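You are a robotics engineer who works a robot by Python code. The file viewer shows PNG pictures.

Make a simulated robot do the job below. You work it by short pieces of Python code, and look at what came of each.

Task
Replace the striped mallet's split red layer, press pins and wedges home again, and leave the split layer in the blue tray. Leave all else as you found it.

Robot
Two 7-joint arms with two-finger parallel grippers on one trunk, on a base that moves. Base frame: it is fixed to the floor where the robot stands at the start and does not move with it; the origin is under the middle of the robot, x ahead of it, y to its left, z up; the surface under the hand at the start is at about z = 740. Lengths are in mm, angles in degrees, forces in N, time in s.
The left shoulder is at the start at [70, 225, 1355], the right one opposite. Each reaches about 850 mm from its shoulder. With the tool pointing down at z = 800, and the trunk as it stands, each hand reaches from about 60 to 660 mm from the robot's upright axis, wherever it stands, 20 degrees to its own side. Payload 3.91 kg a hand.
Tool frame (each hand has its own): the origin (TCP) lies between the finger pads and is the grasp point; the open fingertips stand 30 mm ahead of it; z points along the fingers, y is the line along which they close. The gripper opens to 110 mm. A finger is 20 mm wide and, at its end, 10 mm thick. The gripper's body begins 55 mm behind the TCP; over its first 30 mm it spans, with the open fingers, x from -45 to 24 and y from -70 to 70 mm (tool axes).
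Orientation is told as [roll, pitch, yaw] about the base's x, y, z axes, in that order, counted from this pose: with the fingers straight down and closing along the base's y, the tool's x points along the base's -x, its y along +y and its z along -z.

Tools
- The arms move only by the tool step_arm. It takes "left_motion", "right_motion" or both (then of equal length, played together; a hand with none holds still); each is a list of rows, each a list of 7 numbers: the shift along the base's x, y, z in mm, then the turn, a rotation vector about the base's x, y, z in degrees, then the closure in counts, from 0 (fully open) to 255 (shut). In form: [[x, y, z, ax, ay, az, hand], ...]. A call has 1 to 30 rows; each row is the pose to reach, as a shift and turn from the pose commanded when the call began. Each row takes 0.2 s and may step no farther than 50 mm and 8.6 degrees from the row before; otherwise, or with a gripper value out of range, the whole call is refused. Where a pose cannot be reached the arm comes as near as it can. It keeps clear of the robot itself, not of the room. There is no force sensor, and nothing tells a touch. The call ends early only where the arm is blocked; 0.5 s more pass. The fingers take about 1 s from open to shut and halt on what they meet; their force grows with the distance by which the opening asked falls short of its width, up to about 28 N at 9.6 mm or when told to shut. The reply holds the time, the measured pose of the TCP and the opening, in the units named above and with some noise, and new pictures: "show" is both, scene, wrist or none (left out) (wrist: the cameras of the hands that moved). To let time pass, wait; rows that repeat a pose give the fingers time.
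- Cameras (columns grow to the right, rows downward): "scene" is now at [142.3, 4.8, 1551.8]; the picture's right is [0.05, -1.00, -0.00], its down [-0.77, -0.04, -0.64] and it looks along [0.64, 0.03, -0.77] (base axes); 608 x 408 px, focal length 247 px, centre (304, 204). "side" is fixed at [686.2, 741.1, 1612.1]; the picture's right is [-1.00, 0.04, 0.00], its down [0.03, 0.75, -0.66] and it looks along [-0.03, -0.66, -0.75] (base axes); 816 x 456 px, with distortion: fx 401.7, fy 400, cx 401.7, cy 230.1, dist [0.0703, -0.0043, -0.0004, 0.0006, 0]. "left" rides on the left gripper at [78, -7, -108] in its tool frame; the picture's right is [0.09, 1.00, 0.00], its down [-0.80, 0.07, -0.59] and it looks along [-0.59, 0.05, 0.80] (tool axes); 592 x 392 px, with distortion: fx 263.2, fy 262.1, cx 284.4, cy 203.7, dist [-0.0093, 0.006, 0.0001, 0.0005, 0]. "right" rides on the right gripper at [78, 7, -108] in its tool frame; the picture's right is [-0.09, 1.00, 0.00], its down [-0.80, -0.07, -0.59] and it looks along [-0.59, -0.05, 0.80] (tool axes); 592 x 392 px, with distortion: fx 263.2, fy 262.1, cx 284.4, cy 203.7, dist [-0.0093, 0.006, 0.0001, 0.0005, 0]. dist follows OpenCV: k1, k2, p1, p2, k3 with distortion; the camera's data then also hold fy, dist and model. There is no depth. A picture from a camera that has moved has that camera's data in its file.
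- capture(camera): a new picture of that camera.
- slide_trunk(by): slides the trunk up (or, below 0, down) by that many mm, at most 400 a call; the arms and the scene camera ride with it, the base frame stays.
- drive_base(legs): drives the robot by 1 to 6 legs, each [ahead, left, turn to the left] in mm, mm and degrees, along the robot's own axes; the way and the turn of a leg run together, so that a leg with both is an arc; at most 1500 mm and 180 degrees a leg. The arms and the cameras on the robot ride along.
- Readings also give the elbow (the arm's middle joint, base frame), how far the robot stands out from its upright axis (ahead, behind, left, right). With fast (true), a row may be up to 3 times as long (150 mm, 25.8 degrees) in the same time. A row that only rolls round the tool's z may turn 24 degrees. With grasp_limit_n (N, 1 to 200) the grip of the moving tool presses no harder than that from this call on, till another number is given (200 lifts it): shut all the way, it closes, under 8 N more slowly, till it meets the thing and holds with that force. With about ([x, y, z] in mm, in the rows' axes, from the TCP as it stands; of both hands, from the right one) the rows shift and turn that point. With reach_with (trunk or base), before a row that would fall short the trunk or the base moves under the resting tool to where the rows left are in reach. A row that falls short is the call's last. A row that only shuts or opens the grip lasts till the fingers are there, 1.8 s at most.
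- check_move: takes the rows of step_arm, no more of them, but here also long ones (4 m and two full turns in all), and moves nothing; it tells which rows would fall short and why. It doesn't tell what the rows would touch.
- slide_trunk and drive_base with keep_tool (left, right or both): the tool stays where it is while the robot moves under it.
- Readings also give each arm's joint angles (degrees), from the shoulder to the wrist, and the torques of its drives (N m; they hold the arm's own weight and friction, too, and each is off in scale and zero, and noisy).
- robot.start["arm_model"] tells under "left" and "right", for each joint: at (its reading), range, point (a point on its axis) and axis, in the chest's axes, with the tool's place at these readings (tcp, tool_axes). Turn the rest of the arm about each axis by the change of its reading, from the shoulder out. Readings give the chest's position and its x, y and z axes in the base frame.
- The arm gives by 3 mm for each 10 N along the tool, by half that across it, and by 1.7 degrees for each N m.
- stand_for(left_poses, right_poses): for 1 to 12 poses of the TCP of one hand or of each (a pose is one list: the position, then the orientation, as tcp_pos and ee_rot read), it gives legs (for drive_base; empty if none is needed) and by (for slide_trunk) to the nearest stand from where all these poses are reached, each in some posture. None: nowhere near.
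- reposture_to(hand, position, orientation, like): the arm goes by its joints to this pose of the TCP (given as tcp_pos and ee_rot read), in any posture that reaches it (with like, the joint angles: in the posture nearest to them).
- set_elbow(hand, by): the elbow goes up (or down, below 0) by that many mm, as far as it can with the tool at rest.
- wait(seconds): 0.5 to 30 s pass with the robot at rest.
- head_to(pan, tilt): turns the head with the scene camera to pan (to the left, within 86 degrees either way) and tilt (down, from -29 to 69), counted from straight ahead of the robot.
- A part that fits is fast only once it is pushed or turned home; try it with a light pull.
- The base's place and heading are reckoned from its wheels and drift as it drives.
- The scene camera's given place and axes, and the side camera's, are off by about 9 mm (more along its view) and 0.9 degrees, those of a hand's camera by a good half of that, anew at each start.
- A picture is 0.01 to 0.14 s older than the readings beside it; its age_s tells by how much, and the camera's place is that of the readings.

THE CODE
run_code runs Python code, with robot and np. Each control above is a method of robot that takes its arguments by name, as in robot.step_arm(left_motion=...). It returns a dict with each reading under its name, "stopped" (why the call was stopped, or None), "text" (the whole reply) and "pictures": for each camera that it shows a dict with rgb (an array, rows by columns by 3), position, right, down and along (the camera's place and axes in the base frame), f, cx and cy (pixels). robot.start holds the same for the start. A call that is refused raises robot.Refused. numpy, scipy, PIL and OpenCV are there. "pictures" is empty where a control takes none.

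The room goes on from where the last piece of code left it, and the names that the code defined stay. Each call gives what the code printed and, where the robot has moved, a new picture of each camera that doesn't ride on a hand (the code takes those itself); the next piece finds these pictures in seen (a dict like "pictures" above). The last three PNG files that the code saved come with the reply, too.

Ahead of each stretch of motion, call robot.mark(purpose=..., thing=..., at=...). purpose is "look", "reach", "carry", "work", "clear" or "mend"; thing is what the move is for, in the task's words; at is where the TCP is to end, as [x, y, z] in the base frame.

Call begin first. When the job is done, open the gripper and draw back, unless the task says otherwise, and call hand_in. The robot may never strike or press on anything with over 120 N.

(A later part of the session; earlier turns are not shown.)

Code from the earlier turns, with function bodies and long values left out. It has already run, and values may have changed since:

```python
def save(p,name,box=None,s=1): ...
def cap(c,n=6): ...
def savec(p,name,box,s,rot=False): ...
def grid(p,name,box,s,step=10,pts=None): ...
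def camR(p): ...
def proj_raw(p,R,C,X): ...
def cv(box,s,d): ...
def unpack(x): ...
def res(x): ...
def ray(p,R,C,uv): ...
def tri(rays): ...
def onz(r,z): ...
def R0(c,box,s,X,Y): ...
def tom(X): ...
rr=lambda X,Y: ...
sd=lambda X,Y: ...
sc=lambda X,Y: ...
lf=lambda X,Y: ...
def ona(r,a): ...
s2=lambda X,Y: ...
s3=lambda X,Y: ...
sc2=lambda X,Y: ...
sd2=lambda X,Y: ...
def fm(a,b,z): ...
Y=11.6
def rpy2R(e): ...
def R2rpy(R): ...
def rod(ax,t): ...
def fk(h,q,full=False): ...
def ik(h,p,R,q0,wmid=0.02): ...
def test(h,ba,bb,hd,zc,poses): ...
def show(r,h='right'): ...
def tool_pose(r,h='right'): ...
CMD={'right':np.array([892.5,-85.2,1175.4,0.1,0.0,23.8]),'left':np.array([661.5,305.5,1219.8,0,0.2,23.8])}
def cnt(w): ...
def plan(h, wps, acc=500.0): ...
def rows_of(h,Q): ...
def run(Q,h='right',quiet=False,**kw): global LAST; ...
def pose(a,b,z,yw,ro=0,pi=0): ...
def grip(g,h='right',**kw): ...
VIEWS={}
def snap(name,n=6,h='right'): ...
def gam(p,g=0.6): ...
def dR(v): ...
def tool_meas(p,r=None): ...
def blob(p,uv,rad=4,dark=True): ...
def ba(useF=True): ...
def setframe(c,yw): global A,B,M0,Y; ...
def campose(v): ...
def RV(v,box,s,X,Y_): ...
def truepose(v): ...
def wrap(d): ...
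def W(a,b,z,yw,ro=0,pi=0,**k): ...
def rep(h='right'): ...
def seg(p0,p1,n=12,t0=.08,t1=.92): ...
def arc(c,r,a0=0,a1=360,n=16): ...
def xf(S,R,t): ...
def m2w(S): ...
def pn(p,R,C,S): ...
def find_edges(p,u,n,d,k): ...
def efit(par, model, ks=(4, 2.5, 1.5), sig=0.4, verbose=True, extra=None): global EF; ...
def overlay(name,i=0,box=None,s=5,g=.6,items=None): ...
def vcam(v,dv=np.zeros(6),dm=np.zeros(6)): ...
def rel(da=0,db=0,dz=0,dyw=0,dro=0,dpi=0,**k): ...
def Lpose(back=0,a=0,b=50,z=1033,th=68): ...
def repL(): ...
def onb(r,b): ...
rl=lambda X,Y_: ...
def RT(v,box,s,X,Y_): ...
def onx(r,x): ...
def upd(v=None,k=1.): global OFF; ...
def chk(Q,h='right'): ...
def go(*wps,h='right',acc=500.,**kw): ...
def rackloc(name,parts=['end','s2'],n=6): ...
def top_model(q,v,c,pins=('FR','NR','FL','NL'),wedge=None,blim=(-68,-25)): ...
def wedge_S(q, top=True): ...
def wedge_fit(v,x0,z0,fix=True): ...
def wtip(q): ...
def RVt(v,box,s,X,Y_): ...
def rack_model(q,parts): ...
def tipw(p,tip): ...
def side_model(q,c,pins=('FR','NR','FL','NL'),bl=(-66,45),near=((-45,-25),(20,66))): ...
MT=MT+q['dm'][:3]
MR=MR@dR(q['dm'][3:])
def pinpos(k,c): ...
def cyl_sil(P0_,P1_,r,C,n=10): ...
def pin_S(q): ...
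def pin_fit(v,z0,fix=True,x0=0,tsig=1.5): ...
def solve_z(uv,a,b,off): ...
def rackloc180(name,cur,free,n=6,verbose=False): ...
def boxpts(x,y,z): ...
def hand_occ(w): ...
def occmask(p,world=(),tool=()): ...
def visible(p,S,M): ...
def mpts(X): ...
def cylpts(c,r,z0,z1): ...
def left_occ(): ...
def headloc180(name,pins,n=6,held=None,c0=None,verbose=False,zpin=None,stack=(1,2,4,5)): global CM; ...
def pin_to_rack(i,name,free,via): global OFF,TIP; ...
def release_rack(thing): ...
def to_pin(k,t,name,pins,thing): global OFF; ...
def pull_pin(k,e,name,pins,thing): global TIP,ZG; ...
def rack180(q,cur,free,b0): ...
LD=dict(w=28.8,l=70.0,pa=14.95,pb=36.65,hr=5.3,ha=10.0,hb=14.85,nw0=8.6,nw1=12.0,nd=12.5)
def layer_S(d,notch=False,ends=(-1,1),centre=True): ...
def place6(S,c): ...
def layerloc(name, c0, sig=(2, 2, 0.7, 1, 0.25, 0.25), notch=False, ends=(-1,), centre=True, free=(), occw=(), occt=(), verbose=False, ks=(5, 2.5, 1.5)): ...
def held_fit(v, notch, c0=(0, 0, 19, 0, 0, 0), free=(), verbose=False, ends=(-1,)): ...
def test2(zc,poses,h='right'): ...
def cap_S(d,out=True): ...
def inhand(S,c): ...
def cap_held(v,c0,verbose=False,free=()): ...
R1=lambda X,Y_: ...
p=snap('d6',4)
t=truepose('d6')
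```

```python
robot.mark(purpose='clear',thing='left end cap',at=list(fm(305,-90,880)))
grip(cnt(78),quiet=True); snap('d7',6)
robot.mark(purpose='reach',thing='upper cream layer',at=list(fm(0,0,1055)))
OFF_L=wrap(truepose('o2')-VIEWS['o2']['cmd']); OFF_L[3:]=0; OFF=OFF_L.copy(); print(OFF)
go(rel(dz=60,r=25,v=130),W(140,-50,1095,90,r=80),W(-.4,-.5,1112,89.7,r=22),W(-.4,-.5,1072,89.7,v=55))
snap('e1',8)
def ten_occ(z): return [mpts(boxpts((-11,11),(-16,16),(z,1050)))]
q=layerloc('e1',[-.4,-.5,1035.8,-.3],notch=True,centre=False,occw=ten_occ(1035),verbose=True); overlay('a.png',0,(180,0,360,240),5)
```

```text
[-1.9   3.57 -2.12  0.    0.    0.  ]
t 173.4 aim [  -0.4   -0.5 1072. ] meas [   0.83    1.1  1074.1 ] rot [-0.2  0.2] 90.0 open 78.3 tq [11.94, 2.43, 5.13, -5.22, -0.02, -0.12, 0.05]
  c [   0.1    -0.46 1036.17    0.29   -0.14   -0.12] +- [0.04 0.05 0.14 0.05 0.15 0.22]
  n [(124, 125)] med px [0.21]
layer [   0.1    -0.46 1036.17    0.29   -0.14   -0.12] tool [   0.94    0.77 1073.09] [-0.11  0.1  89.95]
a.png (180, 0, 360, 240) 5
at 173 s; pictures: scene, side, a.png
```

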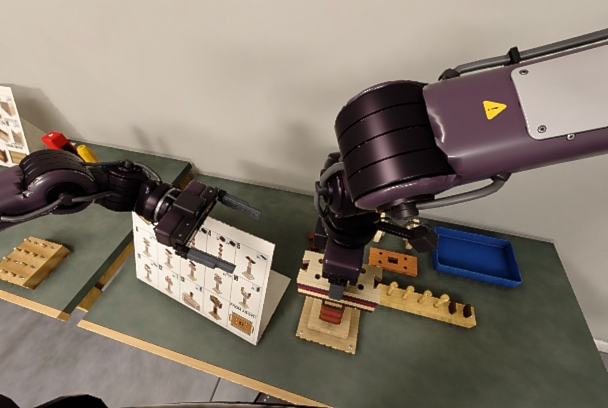

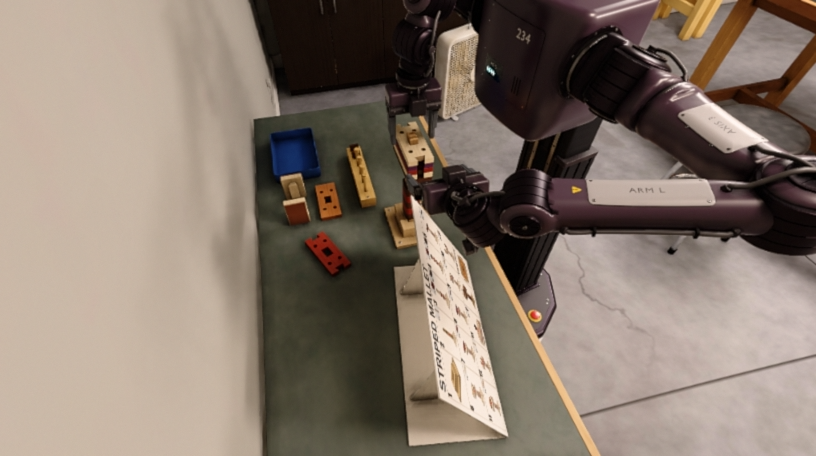

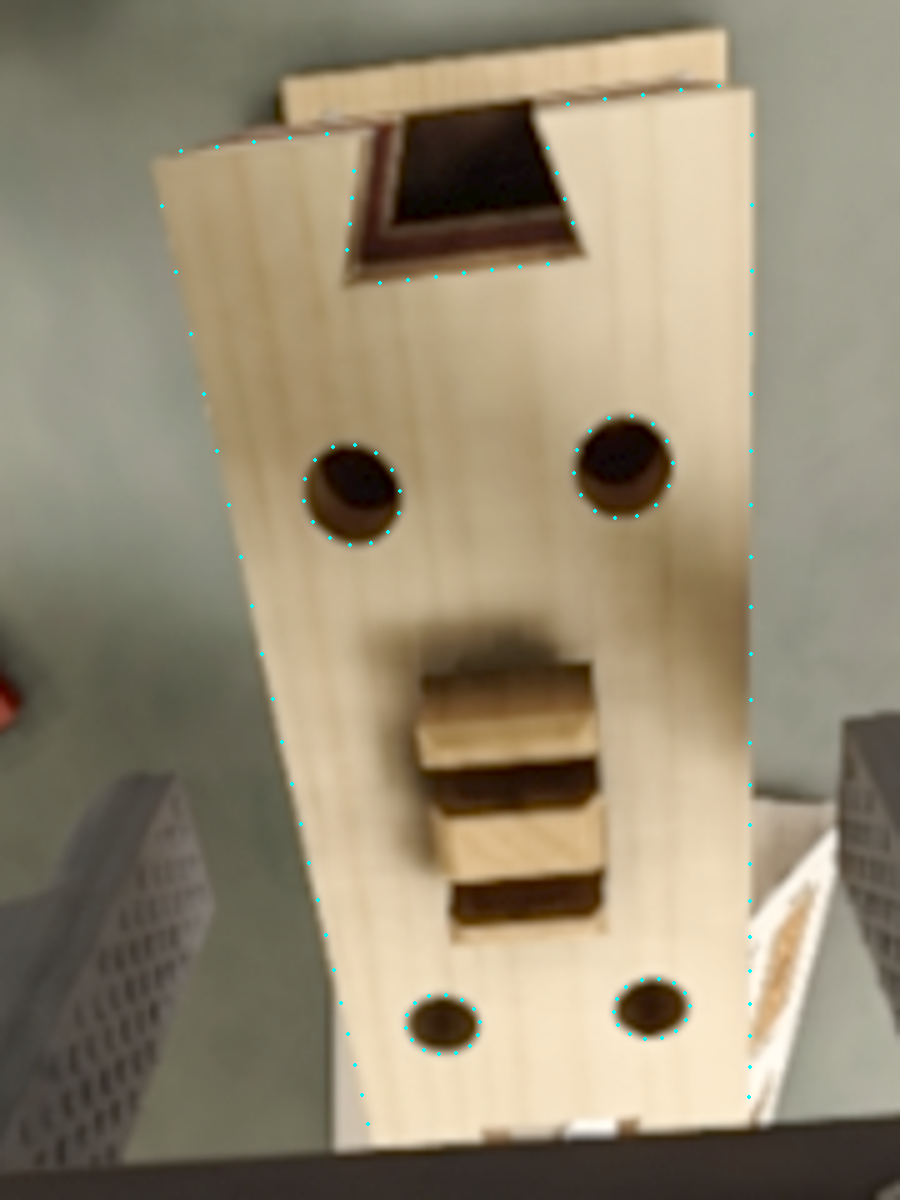

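```python
def down_to_layer(n1,n2,q,occw=(),centre=False,notch=True):
    t=truepose(n1); e=q['c'][:3]-tom(t[:3]); dy=q['c'][3]-(t[5]-Y-90)
    go(rel(da=e[0]*.8,db=e[1]*.8,dz=e[2]+18.9,dyw=dy if abs(dy)>.4 else 0,v=45))
    snap(n2,6); q=layerloc(n2,q['c'],notch=notch,centre=centre,occw=occw); d=tom(truepose(n2)[:3])-q['c'][:3]; print('tool-layer',d); return q,d
q,d=down_to_layer('e1','e2',q,ten_occ(1035))
assert 17.3<d[2]<21.5 and abs(d[0])<1.5
robot.mark(purpose='carry',thing='upper cream layer (off the tenon, onto the parked layer)',at=list(fm(215,-150,785)))
grip(255)
go(rel(dz=16,v=20))
grid(cap('left',6),'b.png',(220,0,360,170),6)
p=snap('e3',6); grid(gam(p,.9),'a.png',(180,0,380,240),4)
```

```text
t 174.2 aim [  -1.07   -1.49 1053.97] meas [  -0.35   -3.45 1054.9 ] rot [-0.1  0.1] 90.0 open 78.3 tq [12.78, 1.98, 5.94, -3.92, -0.06, -0.06, 0.13]
layer [  -0.63   -1.27 1036.58    0.32    0.04   -0.15] tool [  -0.73   -2.75 1054.81] [ 0.02  0.06 89.98]
tool-layer [-0.1  -1.48 18.23]
t 175.6 aim [  -1.07   -1.49 1053.97] meas [   0.22   -3.17 1055.  ] rot [0.1 0.2] 89.8 open 56.9 tq [12.48, 1.84, 4.78, -4.41, -0.11, 0.05, 0.07]
t 176.9 aim [  -1.07   -1.49 1069.97] meas [   0.56   -3.04 1070.5 ] rot [0.1 0.3] 89.8 open 56.9 tq [12.45, 2.1, 5.46, -5.11, -0.17, 0.1, 0.05]
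at 177 s; pictures: scene, side, b.png, a.png
```

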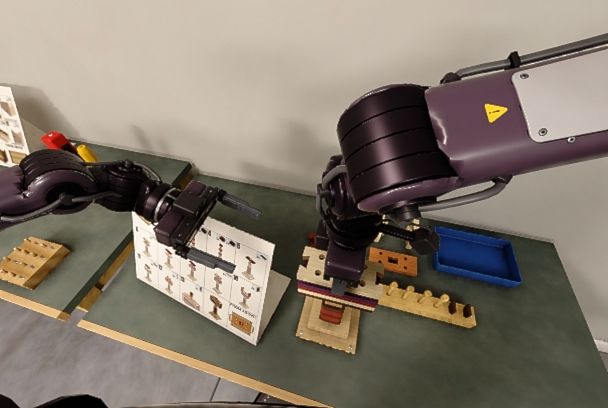

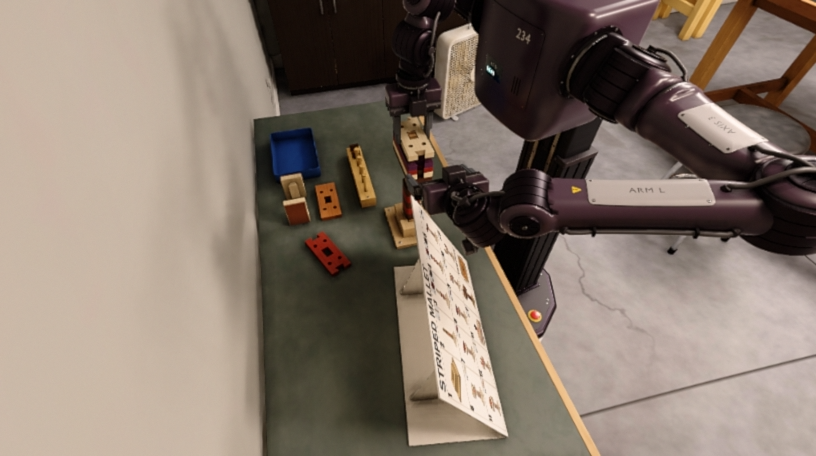

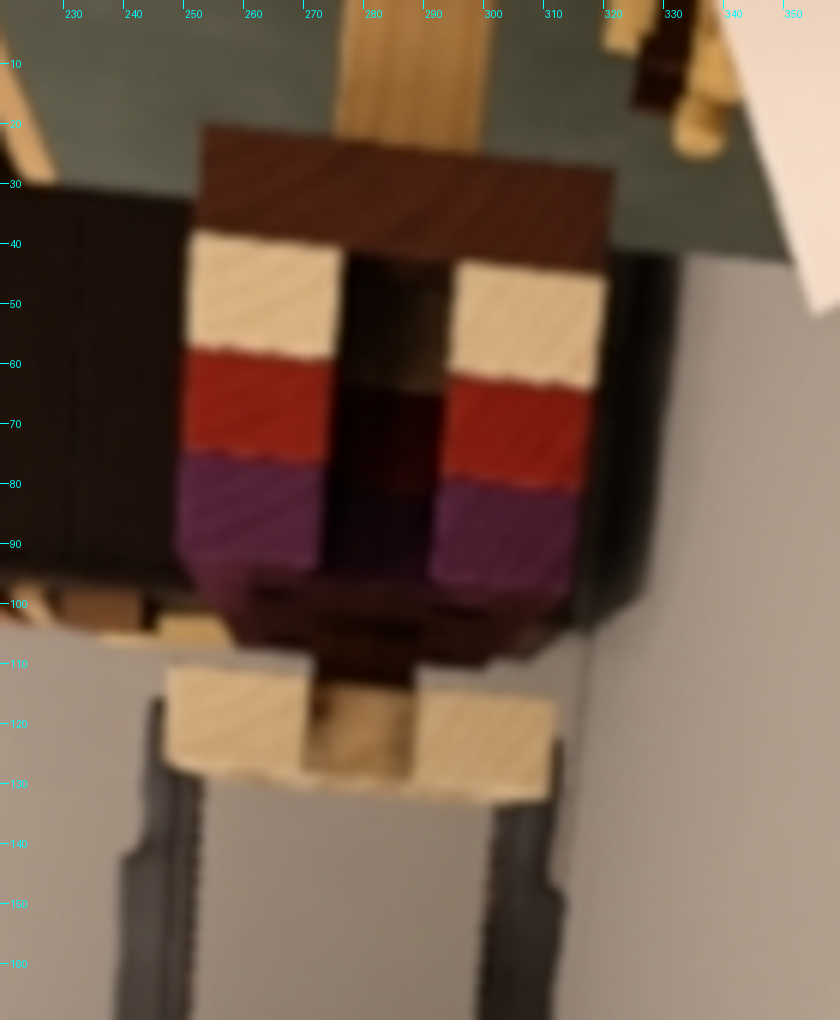

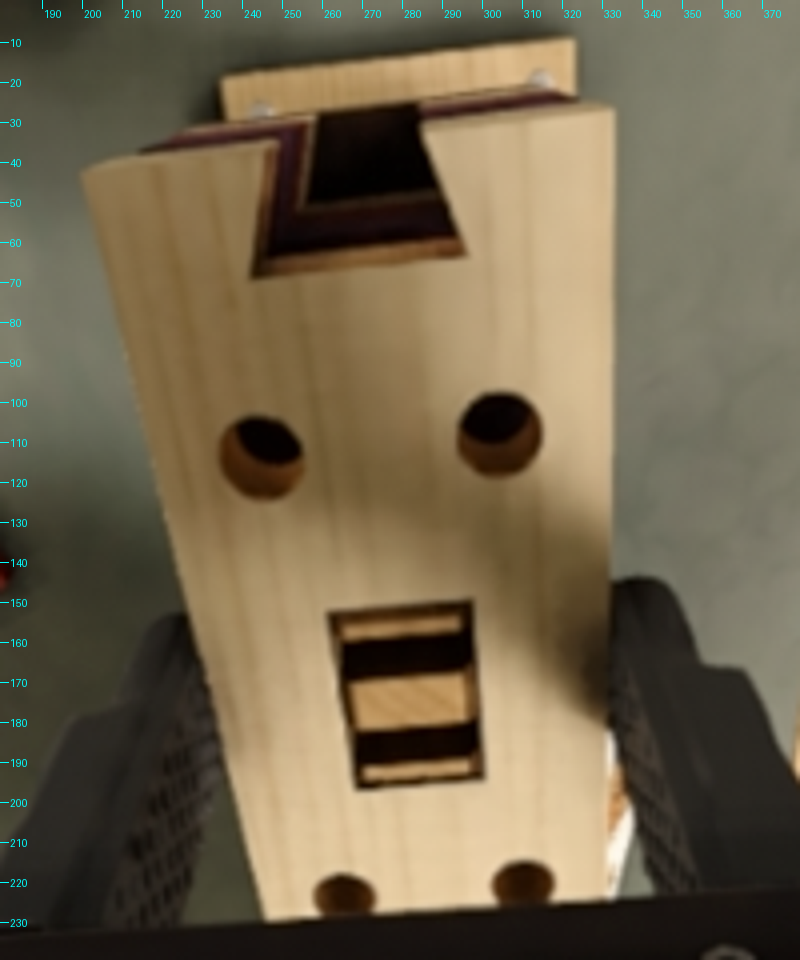

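```python
HE=held_fit('e3',True,(0,1.5,18.2,0,0,0))['c']
OFF_T=np.array([-1.5,3.0,-1.6,0,0,0])
def lay_on(name,hc,ztop,a=215.1,b=-151.7,zup=1108):
    global OFF
    t=tom(CMD['right'][:3]+OFF[:3]); w0=rel(dz=zup-t[2],r=10,v=70); OFF=OFF_T.copy()
    zc=ztop+hc[2]+14; a-=hc[0]; b-=hc[1]
    go(w0,W(135,-60,zup,90,r=70),W(a,b,zc+70,90,r=40),W(a,b,zc+30,90,v=120),W(a,b,zc+6,90,v=50))
    p=snap(name+'a',3); t=truepose(name+'a'); print(tom(t[:3]),t[3:])
    go(rel(dz=zc-1.2-t[2],v=15))
    p=snap(name+'b',3); t=truepose(name+'b'); print(tom(t[:3]),'contact expected',zc); save(p,'a.png',None,2)
lay_on('e4',HE,752.2)
```

```text
in hand [ 0.08  1.41 18.52  0.29  0.04 -0.14]
t 180.9 aim [ 215.02 -153.11  790.72] meas [ 216.11 -153.97  788.9 ] rot [0.  0.2] 90.0 open 56.9 tq [18.05, 1.72, 5.98, -1.82, -0.02, -0.05, 0.07]
[ 216.69 -153.88  788.57] [  0.04   0.11 102.11]
t 181.7 aim [ 215.02 -153.11  785.66] meas [ 216.14 -152.85  785.3 ] rot [0.1 0.2] 90.0 open 56.9 tq [18.5, 1.46, 5.93, -1.67, -0.11, -0.01, 0.13]
[ 216.21 -152.95  785.46] contact expected 784.7156214001236
at 182 s; pictures: scene, side, a.png
```

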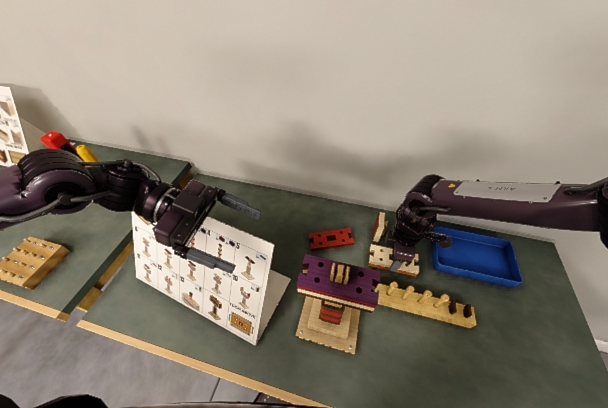

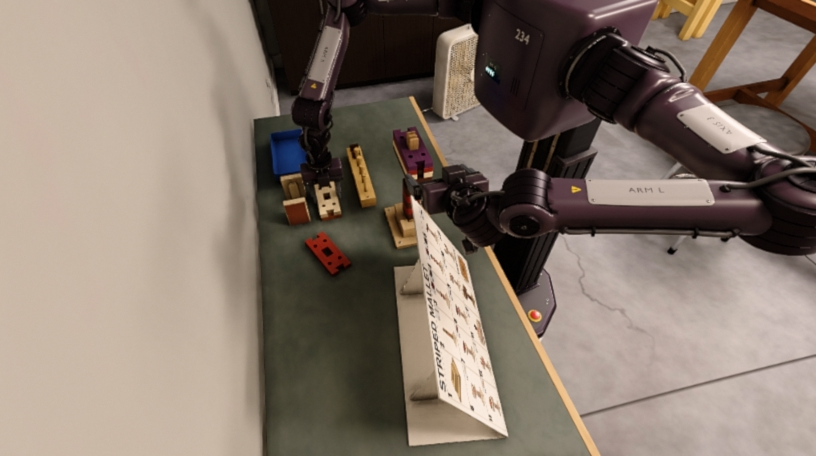

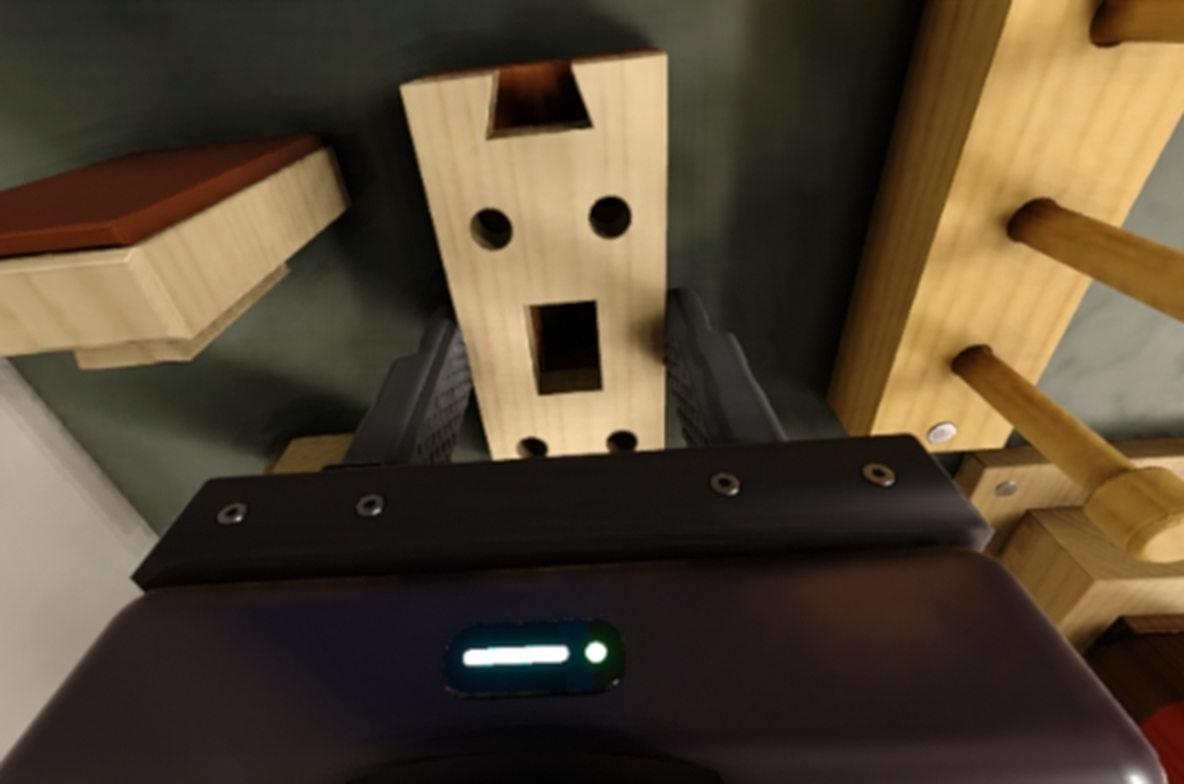

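```python
robot.mark(purpose='clear',thing='upper cream layer',at=list(fm(215,-152,840)))
grip(cnt(76),quiet=True); snap('e5',6)
robot.mark(purpose='reach',thing='purple layer',at=list(fm(0,0,1041)))
OFF=(OFF_L+np.r_[wrap(truepose('e2')-VIEWS['e2']['cmd'])[:3],0,0,0])/2
go(rel(dz=70,r=30,v=150),W(135,-60,1090,90,r=80),W(-.4,-.5,1110,90,r=22),W(-.4,-.5,1058,90,v=55))
snap('f1',8)
q=layerloc('f1',[0,-.5,1022.2,0],notch=True,centre=False,occw=ten_occ(1021),verbose=True); overlay('a.png',0,(180,0,360,240),4)
q,d=down_to_layer('f1','f2',q,ten_occ(1021))
assert 17.3<d[2]<21.5 and abs(d[0])<1.5
robot.mark(purpose='carry',thing='purple layer (off the tenon, onto the parked layers)',at=list(fm(215,-150,799)))
grip(255)
go(rel(dz=18,v=22))
grid(cap('left',6),'b.png',(220,0,360,170),5)
p=snap('f3',6)
```

```text
t 186.4 aim [  -0.4   -0.5 1058. ] meas [  -0.29   -0.3  1056.7 ] rot [0.1 0.3] 90.0 open 76.3 tq [11.86, 1.93, 5.05, -4.81, 0.02, -0.05, 0.04]
  c [   0.03   -0.63 1021.82    0.21    0.02   -0.06] +- [0.04 0.05 0.14 0.05 0.14 0.21]
  n [(112, 113)] med px [0.19]
layer [   0.03   -0.63 1021.82    0.21    0.02   -0.06] tool [   0.3    -0.07 1056.89] [ 0.06  0.22 89.98]
a.png (180, 0, 360, 240) 4
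t 187.3 aim [  -0.61   -0.95 1041.83] meas [   1.9    -0.56 1039.7 ] rot [0.1 0.3] 90.0 open 76.3 tq [12.65, 1.84, 5.67, -4.53, -0.05, 0.02, 0.12]
layer [   0.4     0.46 1021.44    0.25    0.08   -0.09] tool [   1.37    0.4  1040.39] [ 0.14  0.23 90.02]
tool-layer [ 0.97 -0.06 18.95]
t 188.6 aim [  -0.61   -0.95 1041.83] meas [   1.59   -0.6  1039.9 ] rot [-0.2  0.4] 90.0 open 57.3 tq [12.22, 2.57, 5.22, -4.23, -0.08, -0.04, 0.01]
t 190.0 aim [  -0.61   -0.95 1059.83] meas [   0.25   -1.13 1060.1 ] rot [-0.2  0.4] 89.9 open 57.3 tq [13.01, 2.71, 5.6, -4.51, -0.1, 0.06, 0.11]
at 190 s; pictures: scene, side, a.png, b.png
```

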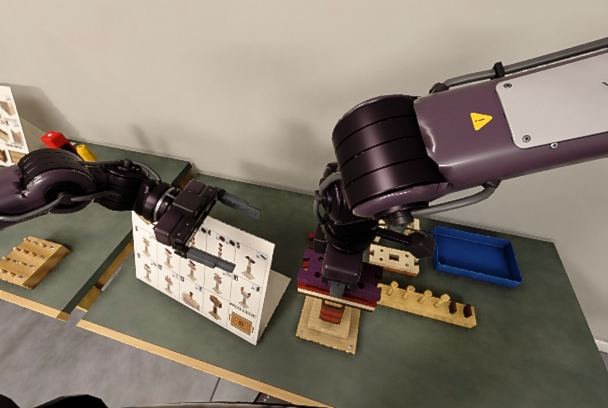

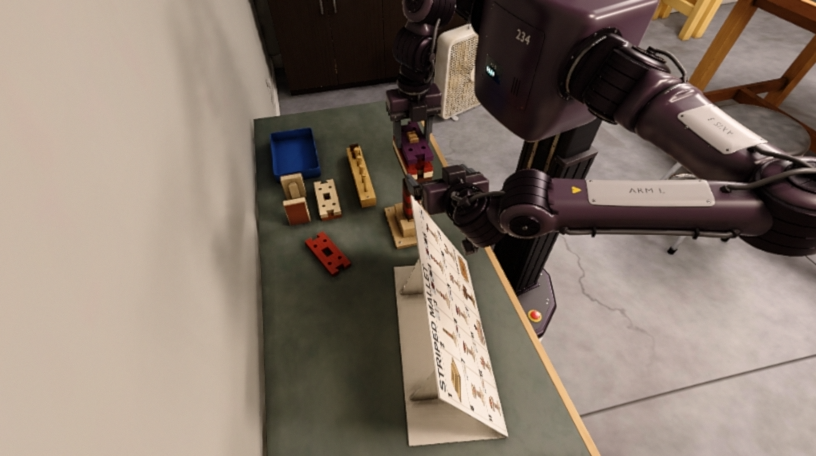

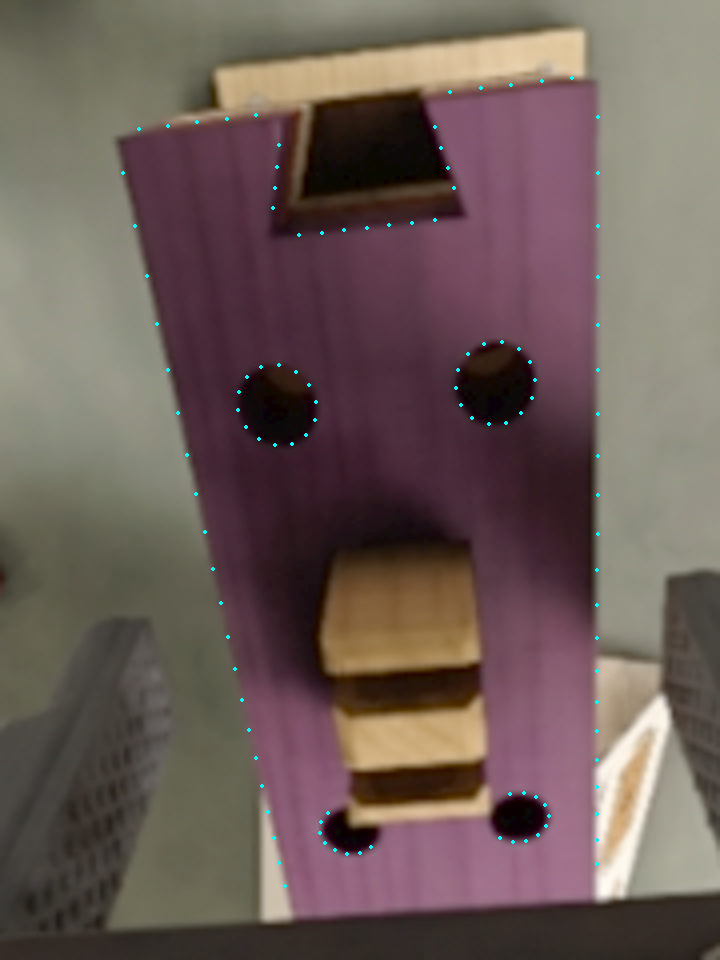

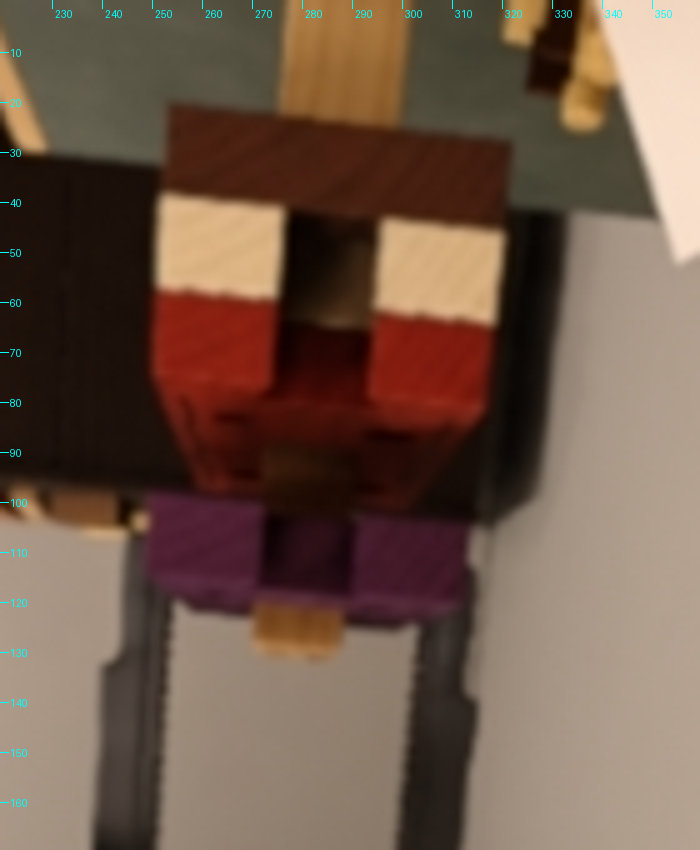

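```python
def held_fit(v,notch,c0=(0,0,19,0,0,0),free=(),verbose=False,ends=(-1,),centre=True,occw=()):
    p=VIEWS[v]
    M=occmask(p,occw); u=proj_raw(p,MR,MT,inhand(layer_S(LD,notch,ends,centre),c0)[:,:3]); ui=np.clip(u.astype(int),0,[591,391]); vis=~M[ui[:,1],ui[:,0]]&(u[:,1]>4)
    par=dict(c=(list(c0),[1,2,1,.5,1.5,.5])); par.update({k:(LD[k],1) for k in free})
    q=efit(par,lambda q:[(p,MR,MT,inhand(layer_S({**LD,**q},notch,ends,centre)[vis],q['c']))],ks=(5,2.5,1.5),verbose=verbose); print('in hand',q['c']); return q
HF=held_fit('f3',True,(0,0,19,0,0,0),centre=False,occw=ten_occ(1040))['c']
lay_on('f4',HF,766.3,215.7,-151.6)
```

```text
in hand [ 0.11  0.06 18.99  0.06  0.43 -0.16]
t 194.3 aim [ 215.59 -151.66  805.29] meas [ 216.28 -152.68  803.9 ] rot [-0.2  0.4] 90.0 open 57.3 tq [18.76, 1.06, 6.43, -1.65, -0.13, -0.02, 0.09]
[ 215.74 -151.98  804.42] [ -0.17   0.36 102.08]
t 195.5 aim [ 215.59 -151.66  798.96] meas [ 215.5  -152.51  799.2 ] rot [-0.2  0.4] 90.0 open 57.3 tq [18.53, 1.16, 6.46, -1.75, -0.01, -0.02, 0.06]
[ 215.4  -152.78  798.36] contact expected 799.2862310911568
at 196 s; pictures: scene, side, a.png
```

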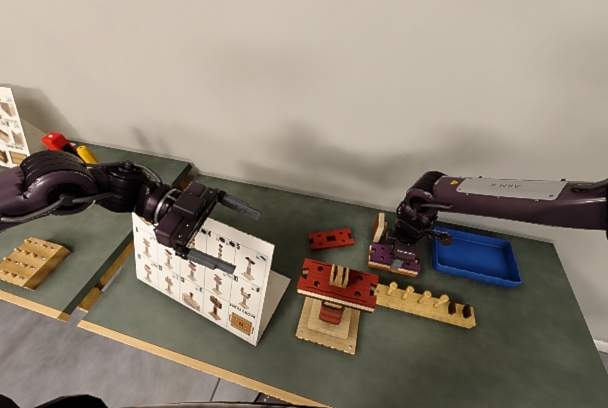

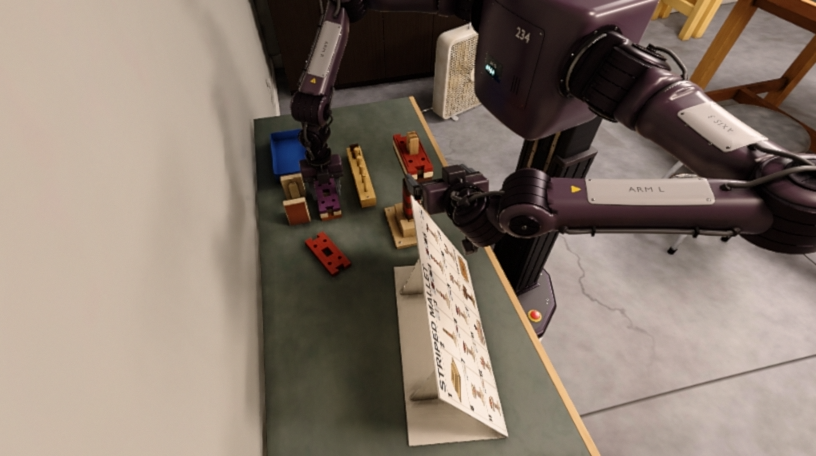

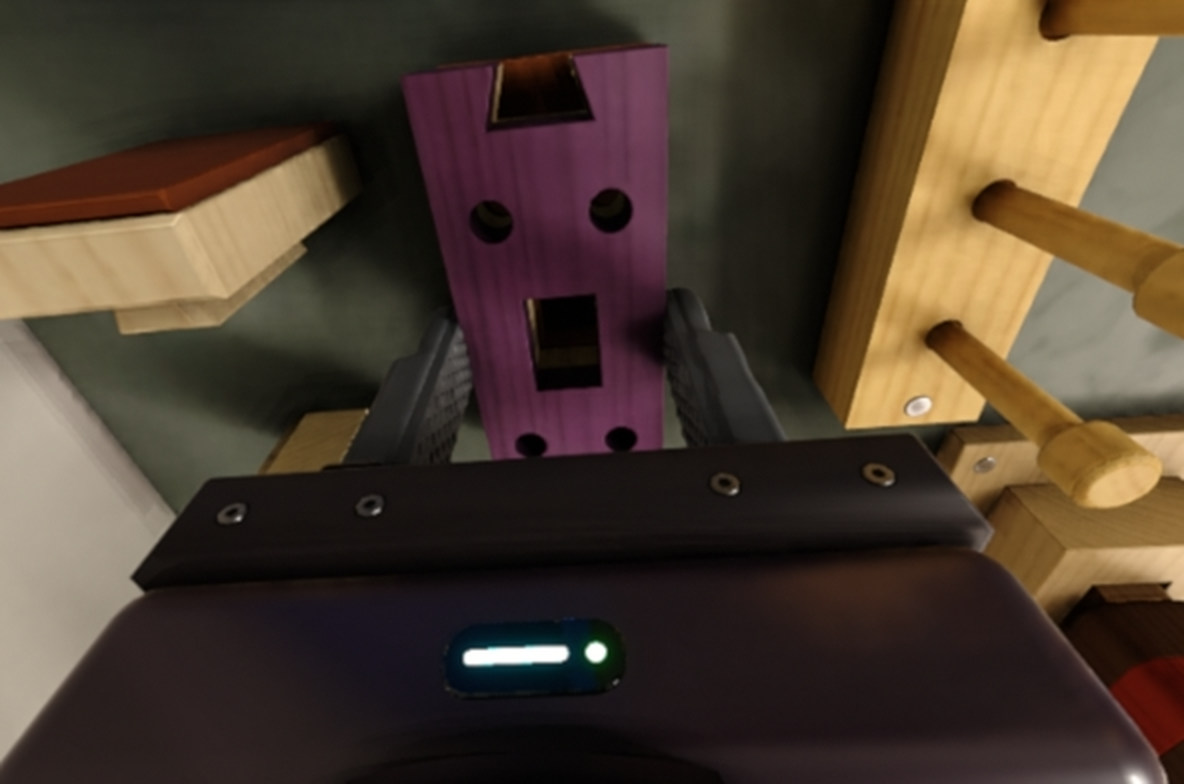

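```python
robot.mark(purpose='clear',thing='purple layer',at=list(fm(215,-152,850)))
grip(cnt(76),quiet=True); snap('f5',6)
robot.mark(purpose='reach',thing='split red layer',at=list(fm(0,0,1027)))
OFF=np.r_[(wrap(truepose('f2')-VIEWS['f2']['cmd'])+wrap(truepose('f1')-VIEWS['f1']['cmd']))[:3]/2,0,0,0]
go(rel(dz=60,r=30,v=150),W(135,-60,1090,90,r=80),W(0,-.3,1108,90,r=22),W(0,-.3,1045,90,v=55))
p=snap('g1',8)
q=layerloc('g1',[0,-.5,1008,0],notch=True,centre=False,occw=ten_occ(1007),verbose=True); overlay('a.png',0,(180,0,360,240),5)
grid(cap('scene',6),'b.png',(275,215,420,365),6)
```

```text
t 200.8 aim [  -0.    -0.3 1045. ] meas [  -3.19    1.45 1045.  ] rot [0. 0.] 90.0 open 76.0 tq [13.37, 3.03, 5.88, -3.75, -0.09, 0.1, 0.06]
  c [  -1.12   -0.01 1006.87    0.18    0.08   -0.09] +- [0.04 0.05 0.16 0.06 0.17 0.22]
  n [(106, 106)] med px [0.19]
layer [  -1.12   -0.01 1006.87    0.18    0.08   -0.09] tool [  -3.15    1.37 1044.82] [ 0.12 -0.05 90.01]
a.png (180, 0, 360, 240) 5
at 201 s; pictures: scene, side, a.png, b.png
```

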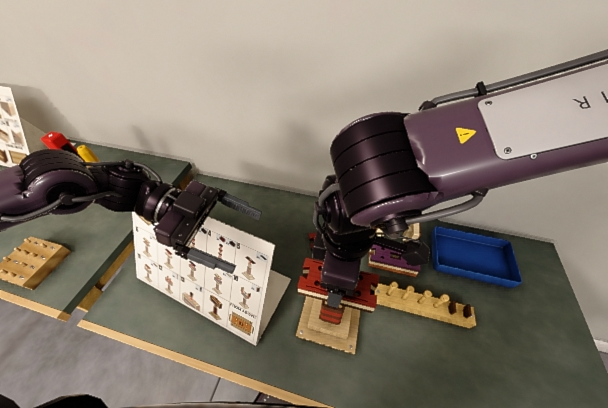

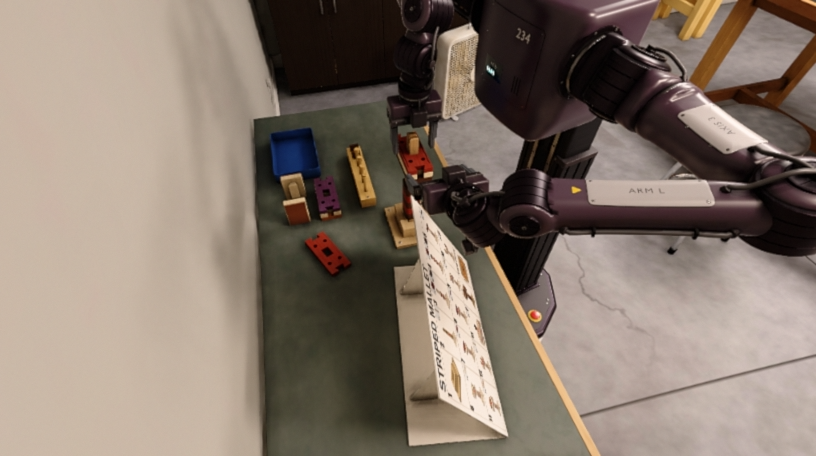

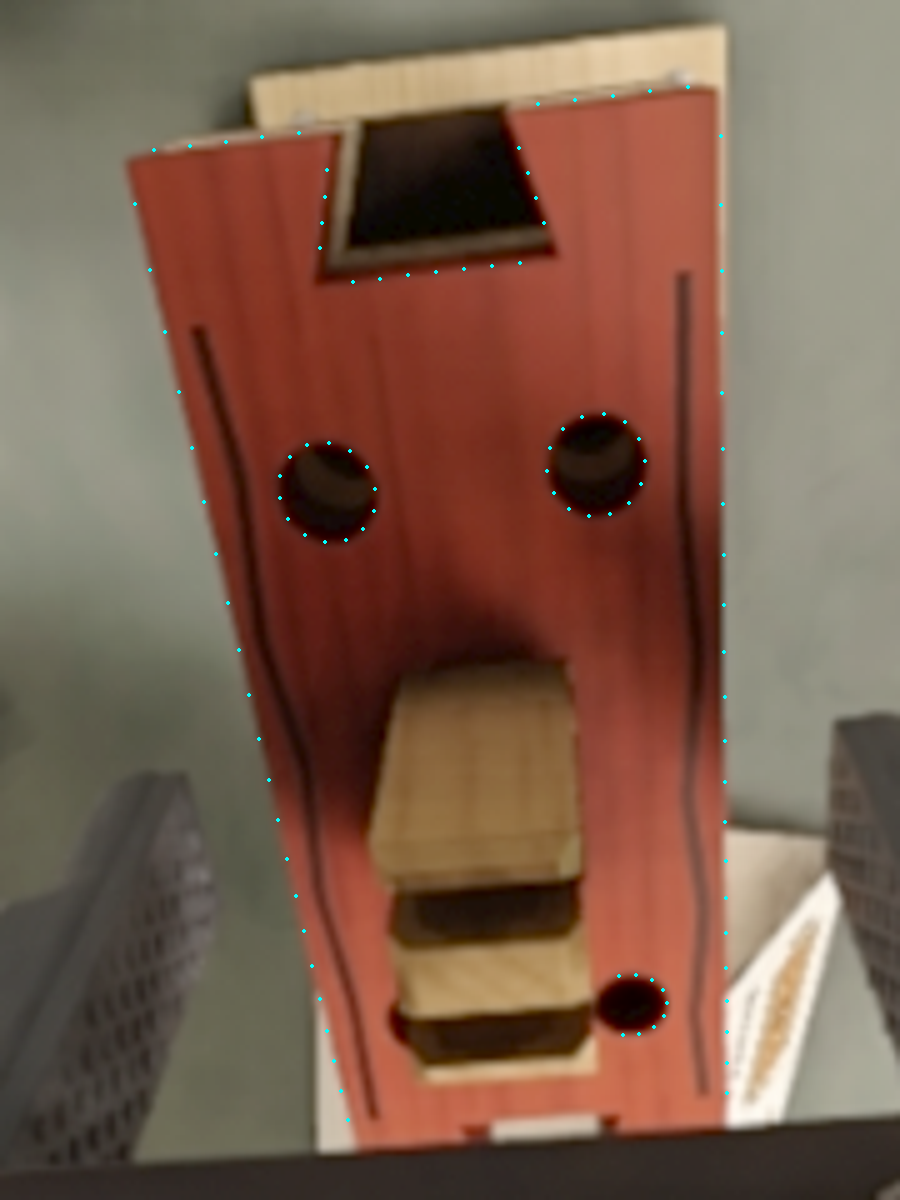

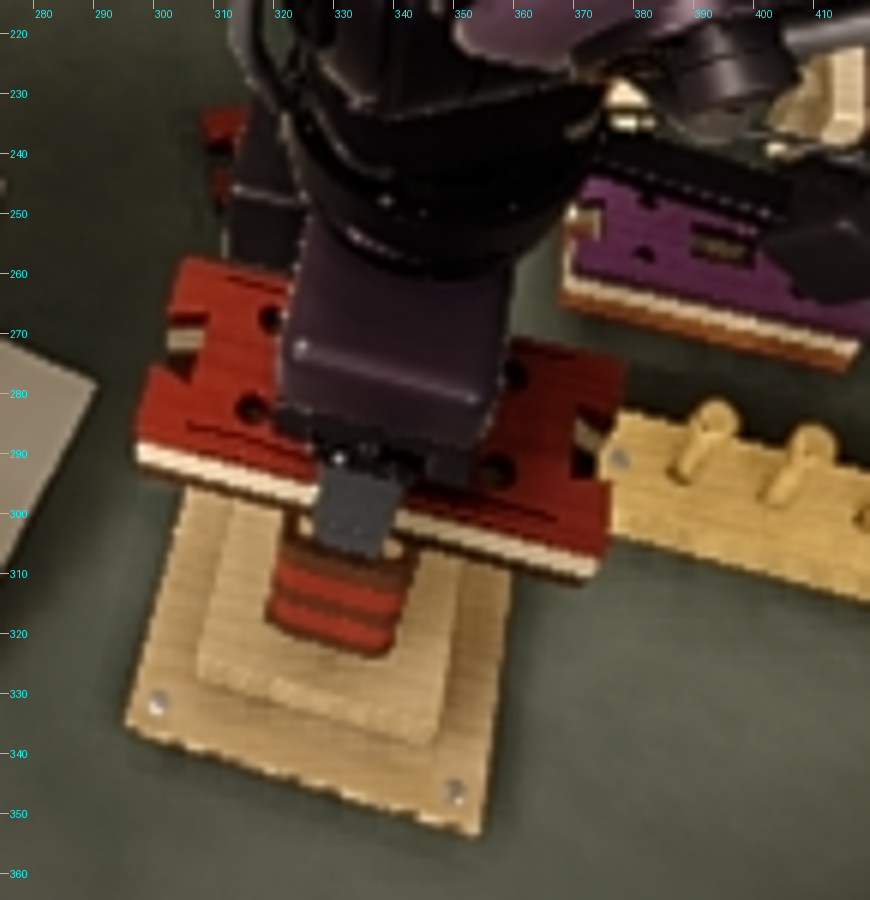

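```python
TD=dict(b1=4.5,b2=10.2,ws=9.9,hc=3.5,bt=13.2)
def tenon_S(d,sides=True):
    b1,b2,ws,hc=[d[k] for k in('b1','b2','ws','hc')]
    S=[seg((-6,b,0),(6,b,0),7) for b in(-b2,-b1,b1,b2)]
    if sides: S+=[seg((s_*ws,b0,-hc),(s_*ws,b1_,-hc),3,.2,.8) for s_ in(1,-1) for b0,b1_ in((-b1,b1),(-14.9,-b2))]
    return np.vstack(S)
LC={'g1':q['c']}
LC['f1']=layerloc('f1',[0,-.5,1022.2,0],notch=True,centre=False,occw=ten_occ(1021))['c']
LC['e1']=layerloc('e1',[0,-.5,1036,0],notch=True,centre=False,occw=ten_occ(1035))['c']
for v,k in (('e1',1),('f1',2),('g1',3)):
    c=LC[v].copy(); c[2]+=k*14.0; c[4:]=0
    qq=efit(dict(d=([0,0,-1.],[.3,.3,1.5]),yw=(0,.5),**{k_:(TD[k_],.7) for k_ in('b1','b2','ws')}),lambda q_:[(*vcam(v),m2w(place6(tenon_S({**TD,**q_}),c+np.r_[q_['d'],q_['yw'],0,0])))],ks=(3,2,1.5))
overlay('a.png',0,(240,120,320,225),10)
q,d=down_to_layer('g1','g2',q,ten_occ(1007))
assert 17.3<d[2]<21.5 and abs(d[0])<1.6
robot.mark(purpose='carry',thing='split red layer (off the tenon, to the blue tray)',at=list(fm(290,-375,775)))
grip(255)
go(rel(dz=18,v=22))
grid(cap('left',6),'b.png',(220,0,360,170),5)
p=snap('g3',6)
```

```text
layer [   0.03   -0.63 1021.82    0.21    0.02   -0.06] tool [   0.3    -0.07 1056.89] [ 0.06  0.22 89.98]
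layer [   0.1    -0.47 1036.18    0.3    -0.14   -0.11] tool [   0.94    0.77 1073.09] [-0.11  0.1  89.95]
  d [-0.19  0.19  1.56] +- [0.09 0.28 0.51]
  yw 0.12 +- 0.37
  b1 4.07 +- 0.08
  b2 10.82 +- 0.08
  ws 10.33 +- 0.09
  n [(39, 40)] med px [0.06]
  d [-0.02  0.17  1.87] +- [0.08 0.28 0.46]
  yw 0.07 +- 0.34
  b1 4.05 +- 0.07
  b2 10.82 +- 0.08
  ws 10.04 +- 0.07
  n [(40, 40)] med px [0.06]
  d [-0.06  0.09  0.68] +- [0.1  0.29 0.73]
  yw -0.05 +- 0.35
  b1 4.98 +- 0.48
  b2 10.17 +- 0.4
  ws 10.17 +- 0.09
  n [(26, 40)] med px [0.09]
a.png (240, 120, 320, 225) 10
t 201.7 aim [   1.62   -1.4  1025.94] meas [   1.14   -2.24 1027.  ] rot [0. 0.] 89.9 open 76.0 tq [13.19, 1.67, 5.47, -3.67, -0.1, 0.06, 0.12]
layer [   0.23   -0.58 1007.29    0.12    0.19   -0.18] tool [   1.45   -1.38 1026.32] [ 0.07 -0.11 89.94]
tool-layer [ 1.23 -0.8  19.03]
t 202.9 aim [   1.62   -1.4  1025.94] meas [   1.28   -2.07 1027.1 ] rot [0.2 0.3] 89.9 open 56.9 tq [13.35, 2.02, 6.02, -4.06, -0.22, 0.09, 0.1]
t 204.2 aim [   1.62   -1.4  1043.94] meas [   0.01   -2.71 1045.4 ] rot [0.1 0.3] 89.9 open 56.9 tq [12.5, 2.48, 5.65, -4.22, -0.17, 0.05, 0.07]
at 204 s; pictures: scene, side, a.png, b.png
```

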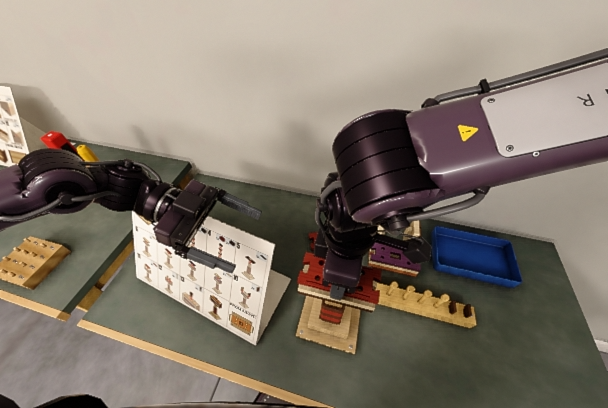

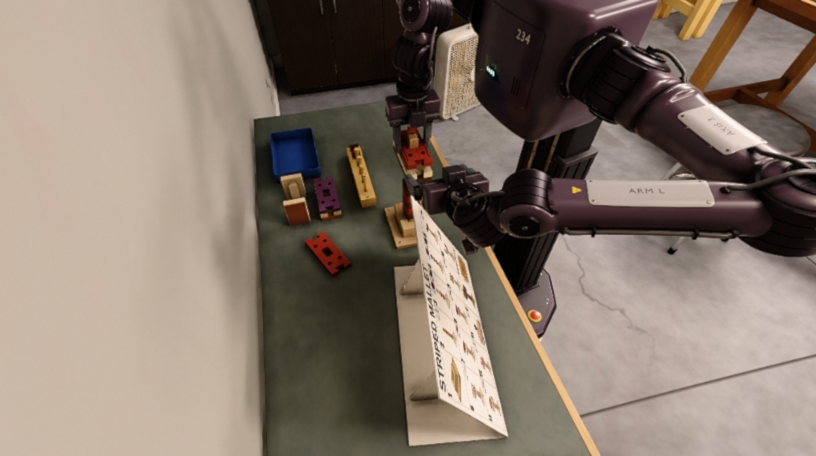

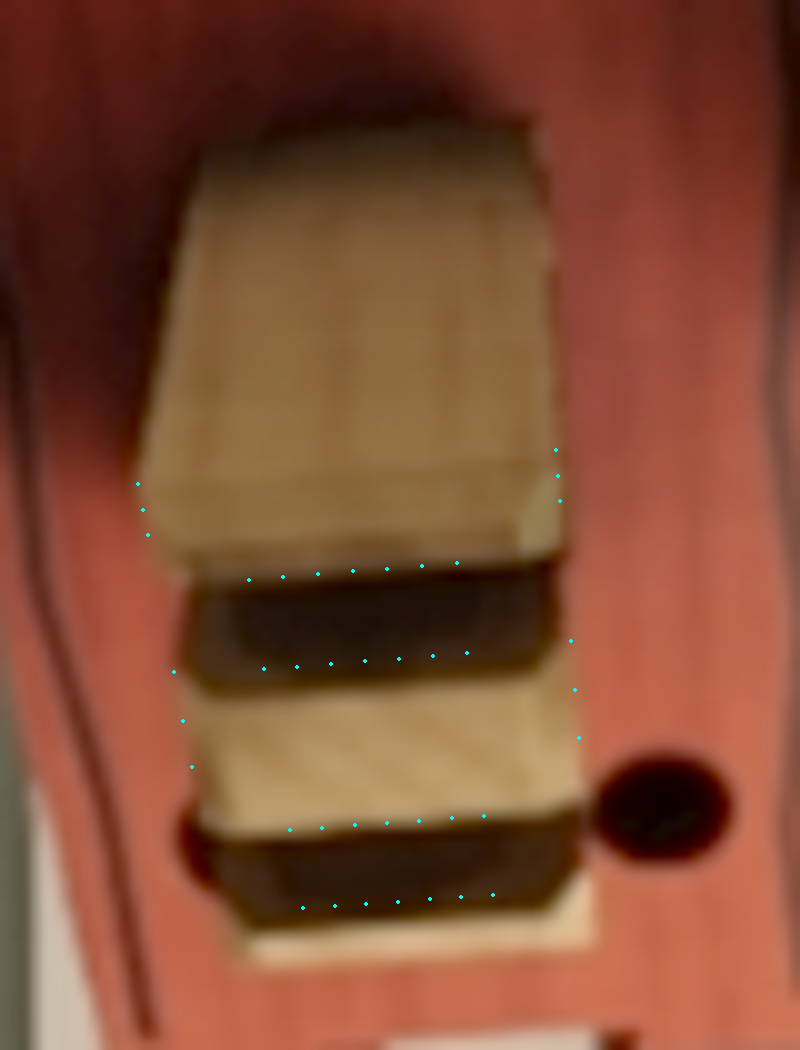

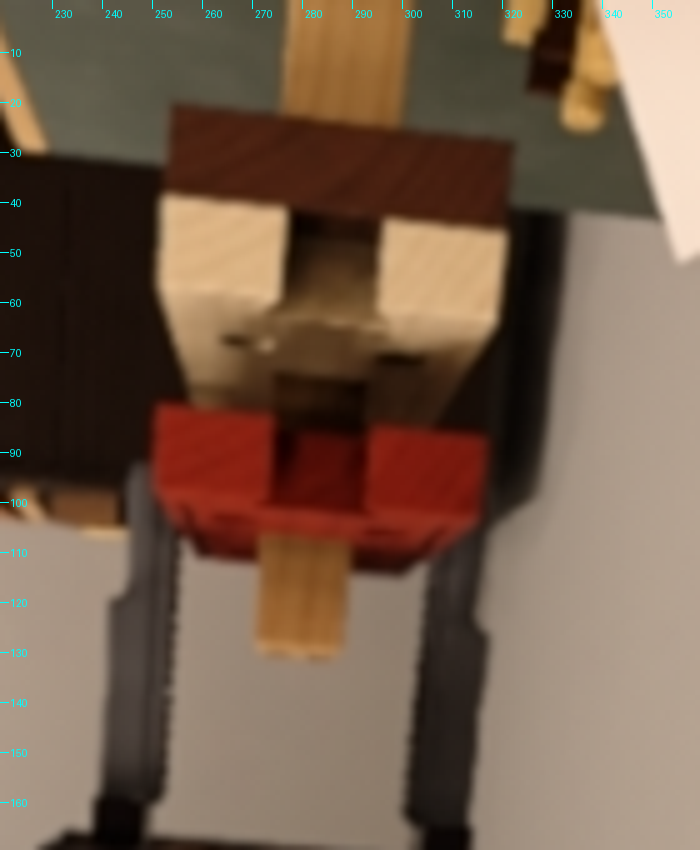

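```python
TD.update(b1=4.06,b2=10.82,ws=10.1)
rim=[]
for u,u2 in [((117,40),(521,284)),((398,69),(433,264)),((404,239),(435,226)),((172,215),(513,241))]:
    print(tom(onz(RV('v1',(0,0),2,*u),778))); rim.append(tom(onz(RV('v1',(0,0),2,*u),778)))
TC=np.mean(rim,0); print(TC)
HG=held_fit('g3',True,(0,.8,19,0,0,0),centre=False,occw=ten_occ(1026))['c']
w0=rel(dz=66,r=10,v=70); OFF=OFF_T.copy()
go(w0,W(150,-90,1110,90,r=80),W(TC[0],TC[1],890,90,r=55),W(TC[0],TC[1],830,90,v=140),W(TC[0],TC[1],783,90,v=70))
p=snap('g4',4); t=truepose('g4'); print(tom(t[:3]),t[3:]); save(p,'a.png',None,2)
```

```text
[ 219.58 -487.15  778.  ]
[ 214.46 -264.34  778.  ]
[ 357.12 -269.86  778.  ]
[ 358.34 -490.18  778.  ]
[ 287.37 -377.88  778.  ]
in hand [ 0.18  0.62 18.81 -0.12  0.37 -0.27]
t 210.3 aim [ 287.37 -377.88  783.  ] meas [ 287.54 -378.43  783.6 ] rot [0.2 0.3] 89.9 open 56.9 tq [18.28, 3.3, 4.4, -3.68, -0.21, 0.02, 0.06]
[ 287.4  -378.82  783.1 ] [  0.26   0.19 102.  ]
at 210 s; pictures: scene, side, a.png
```

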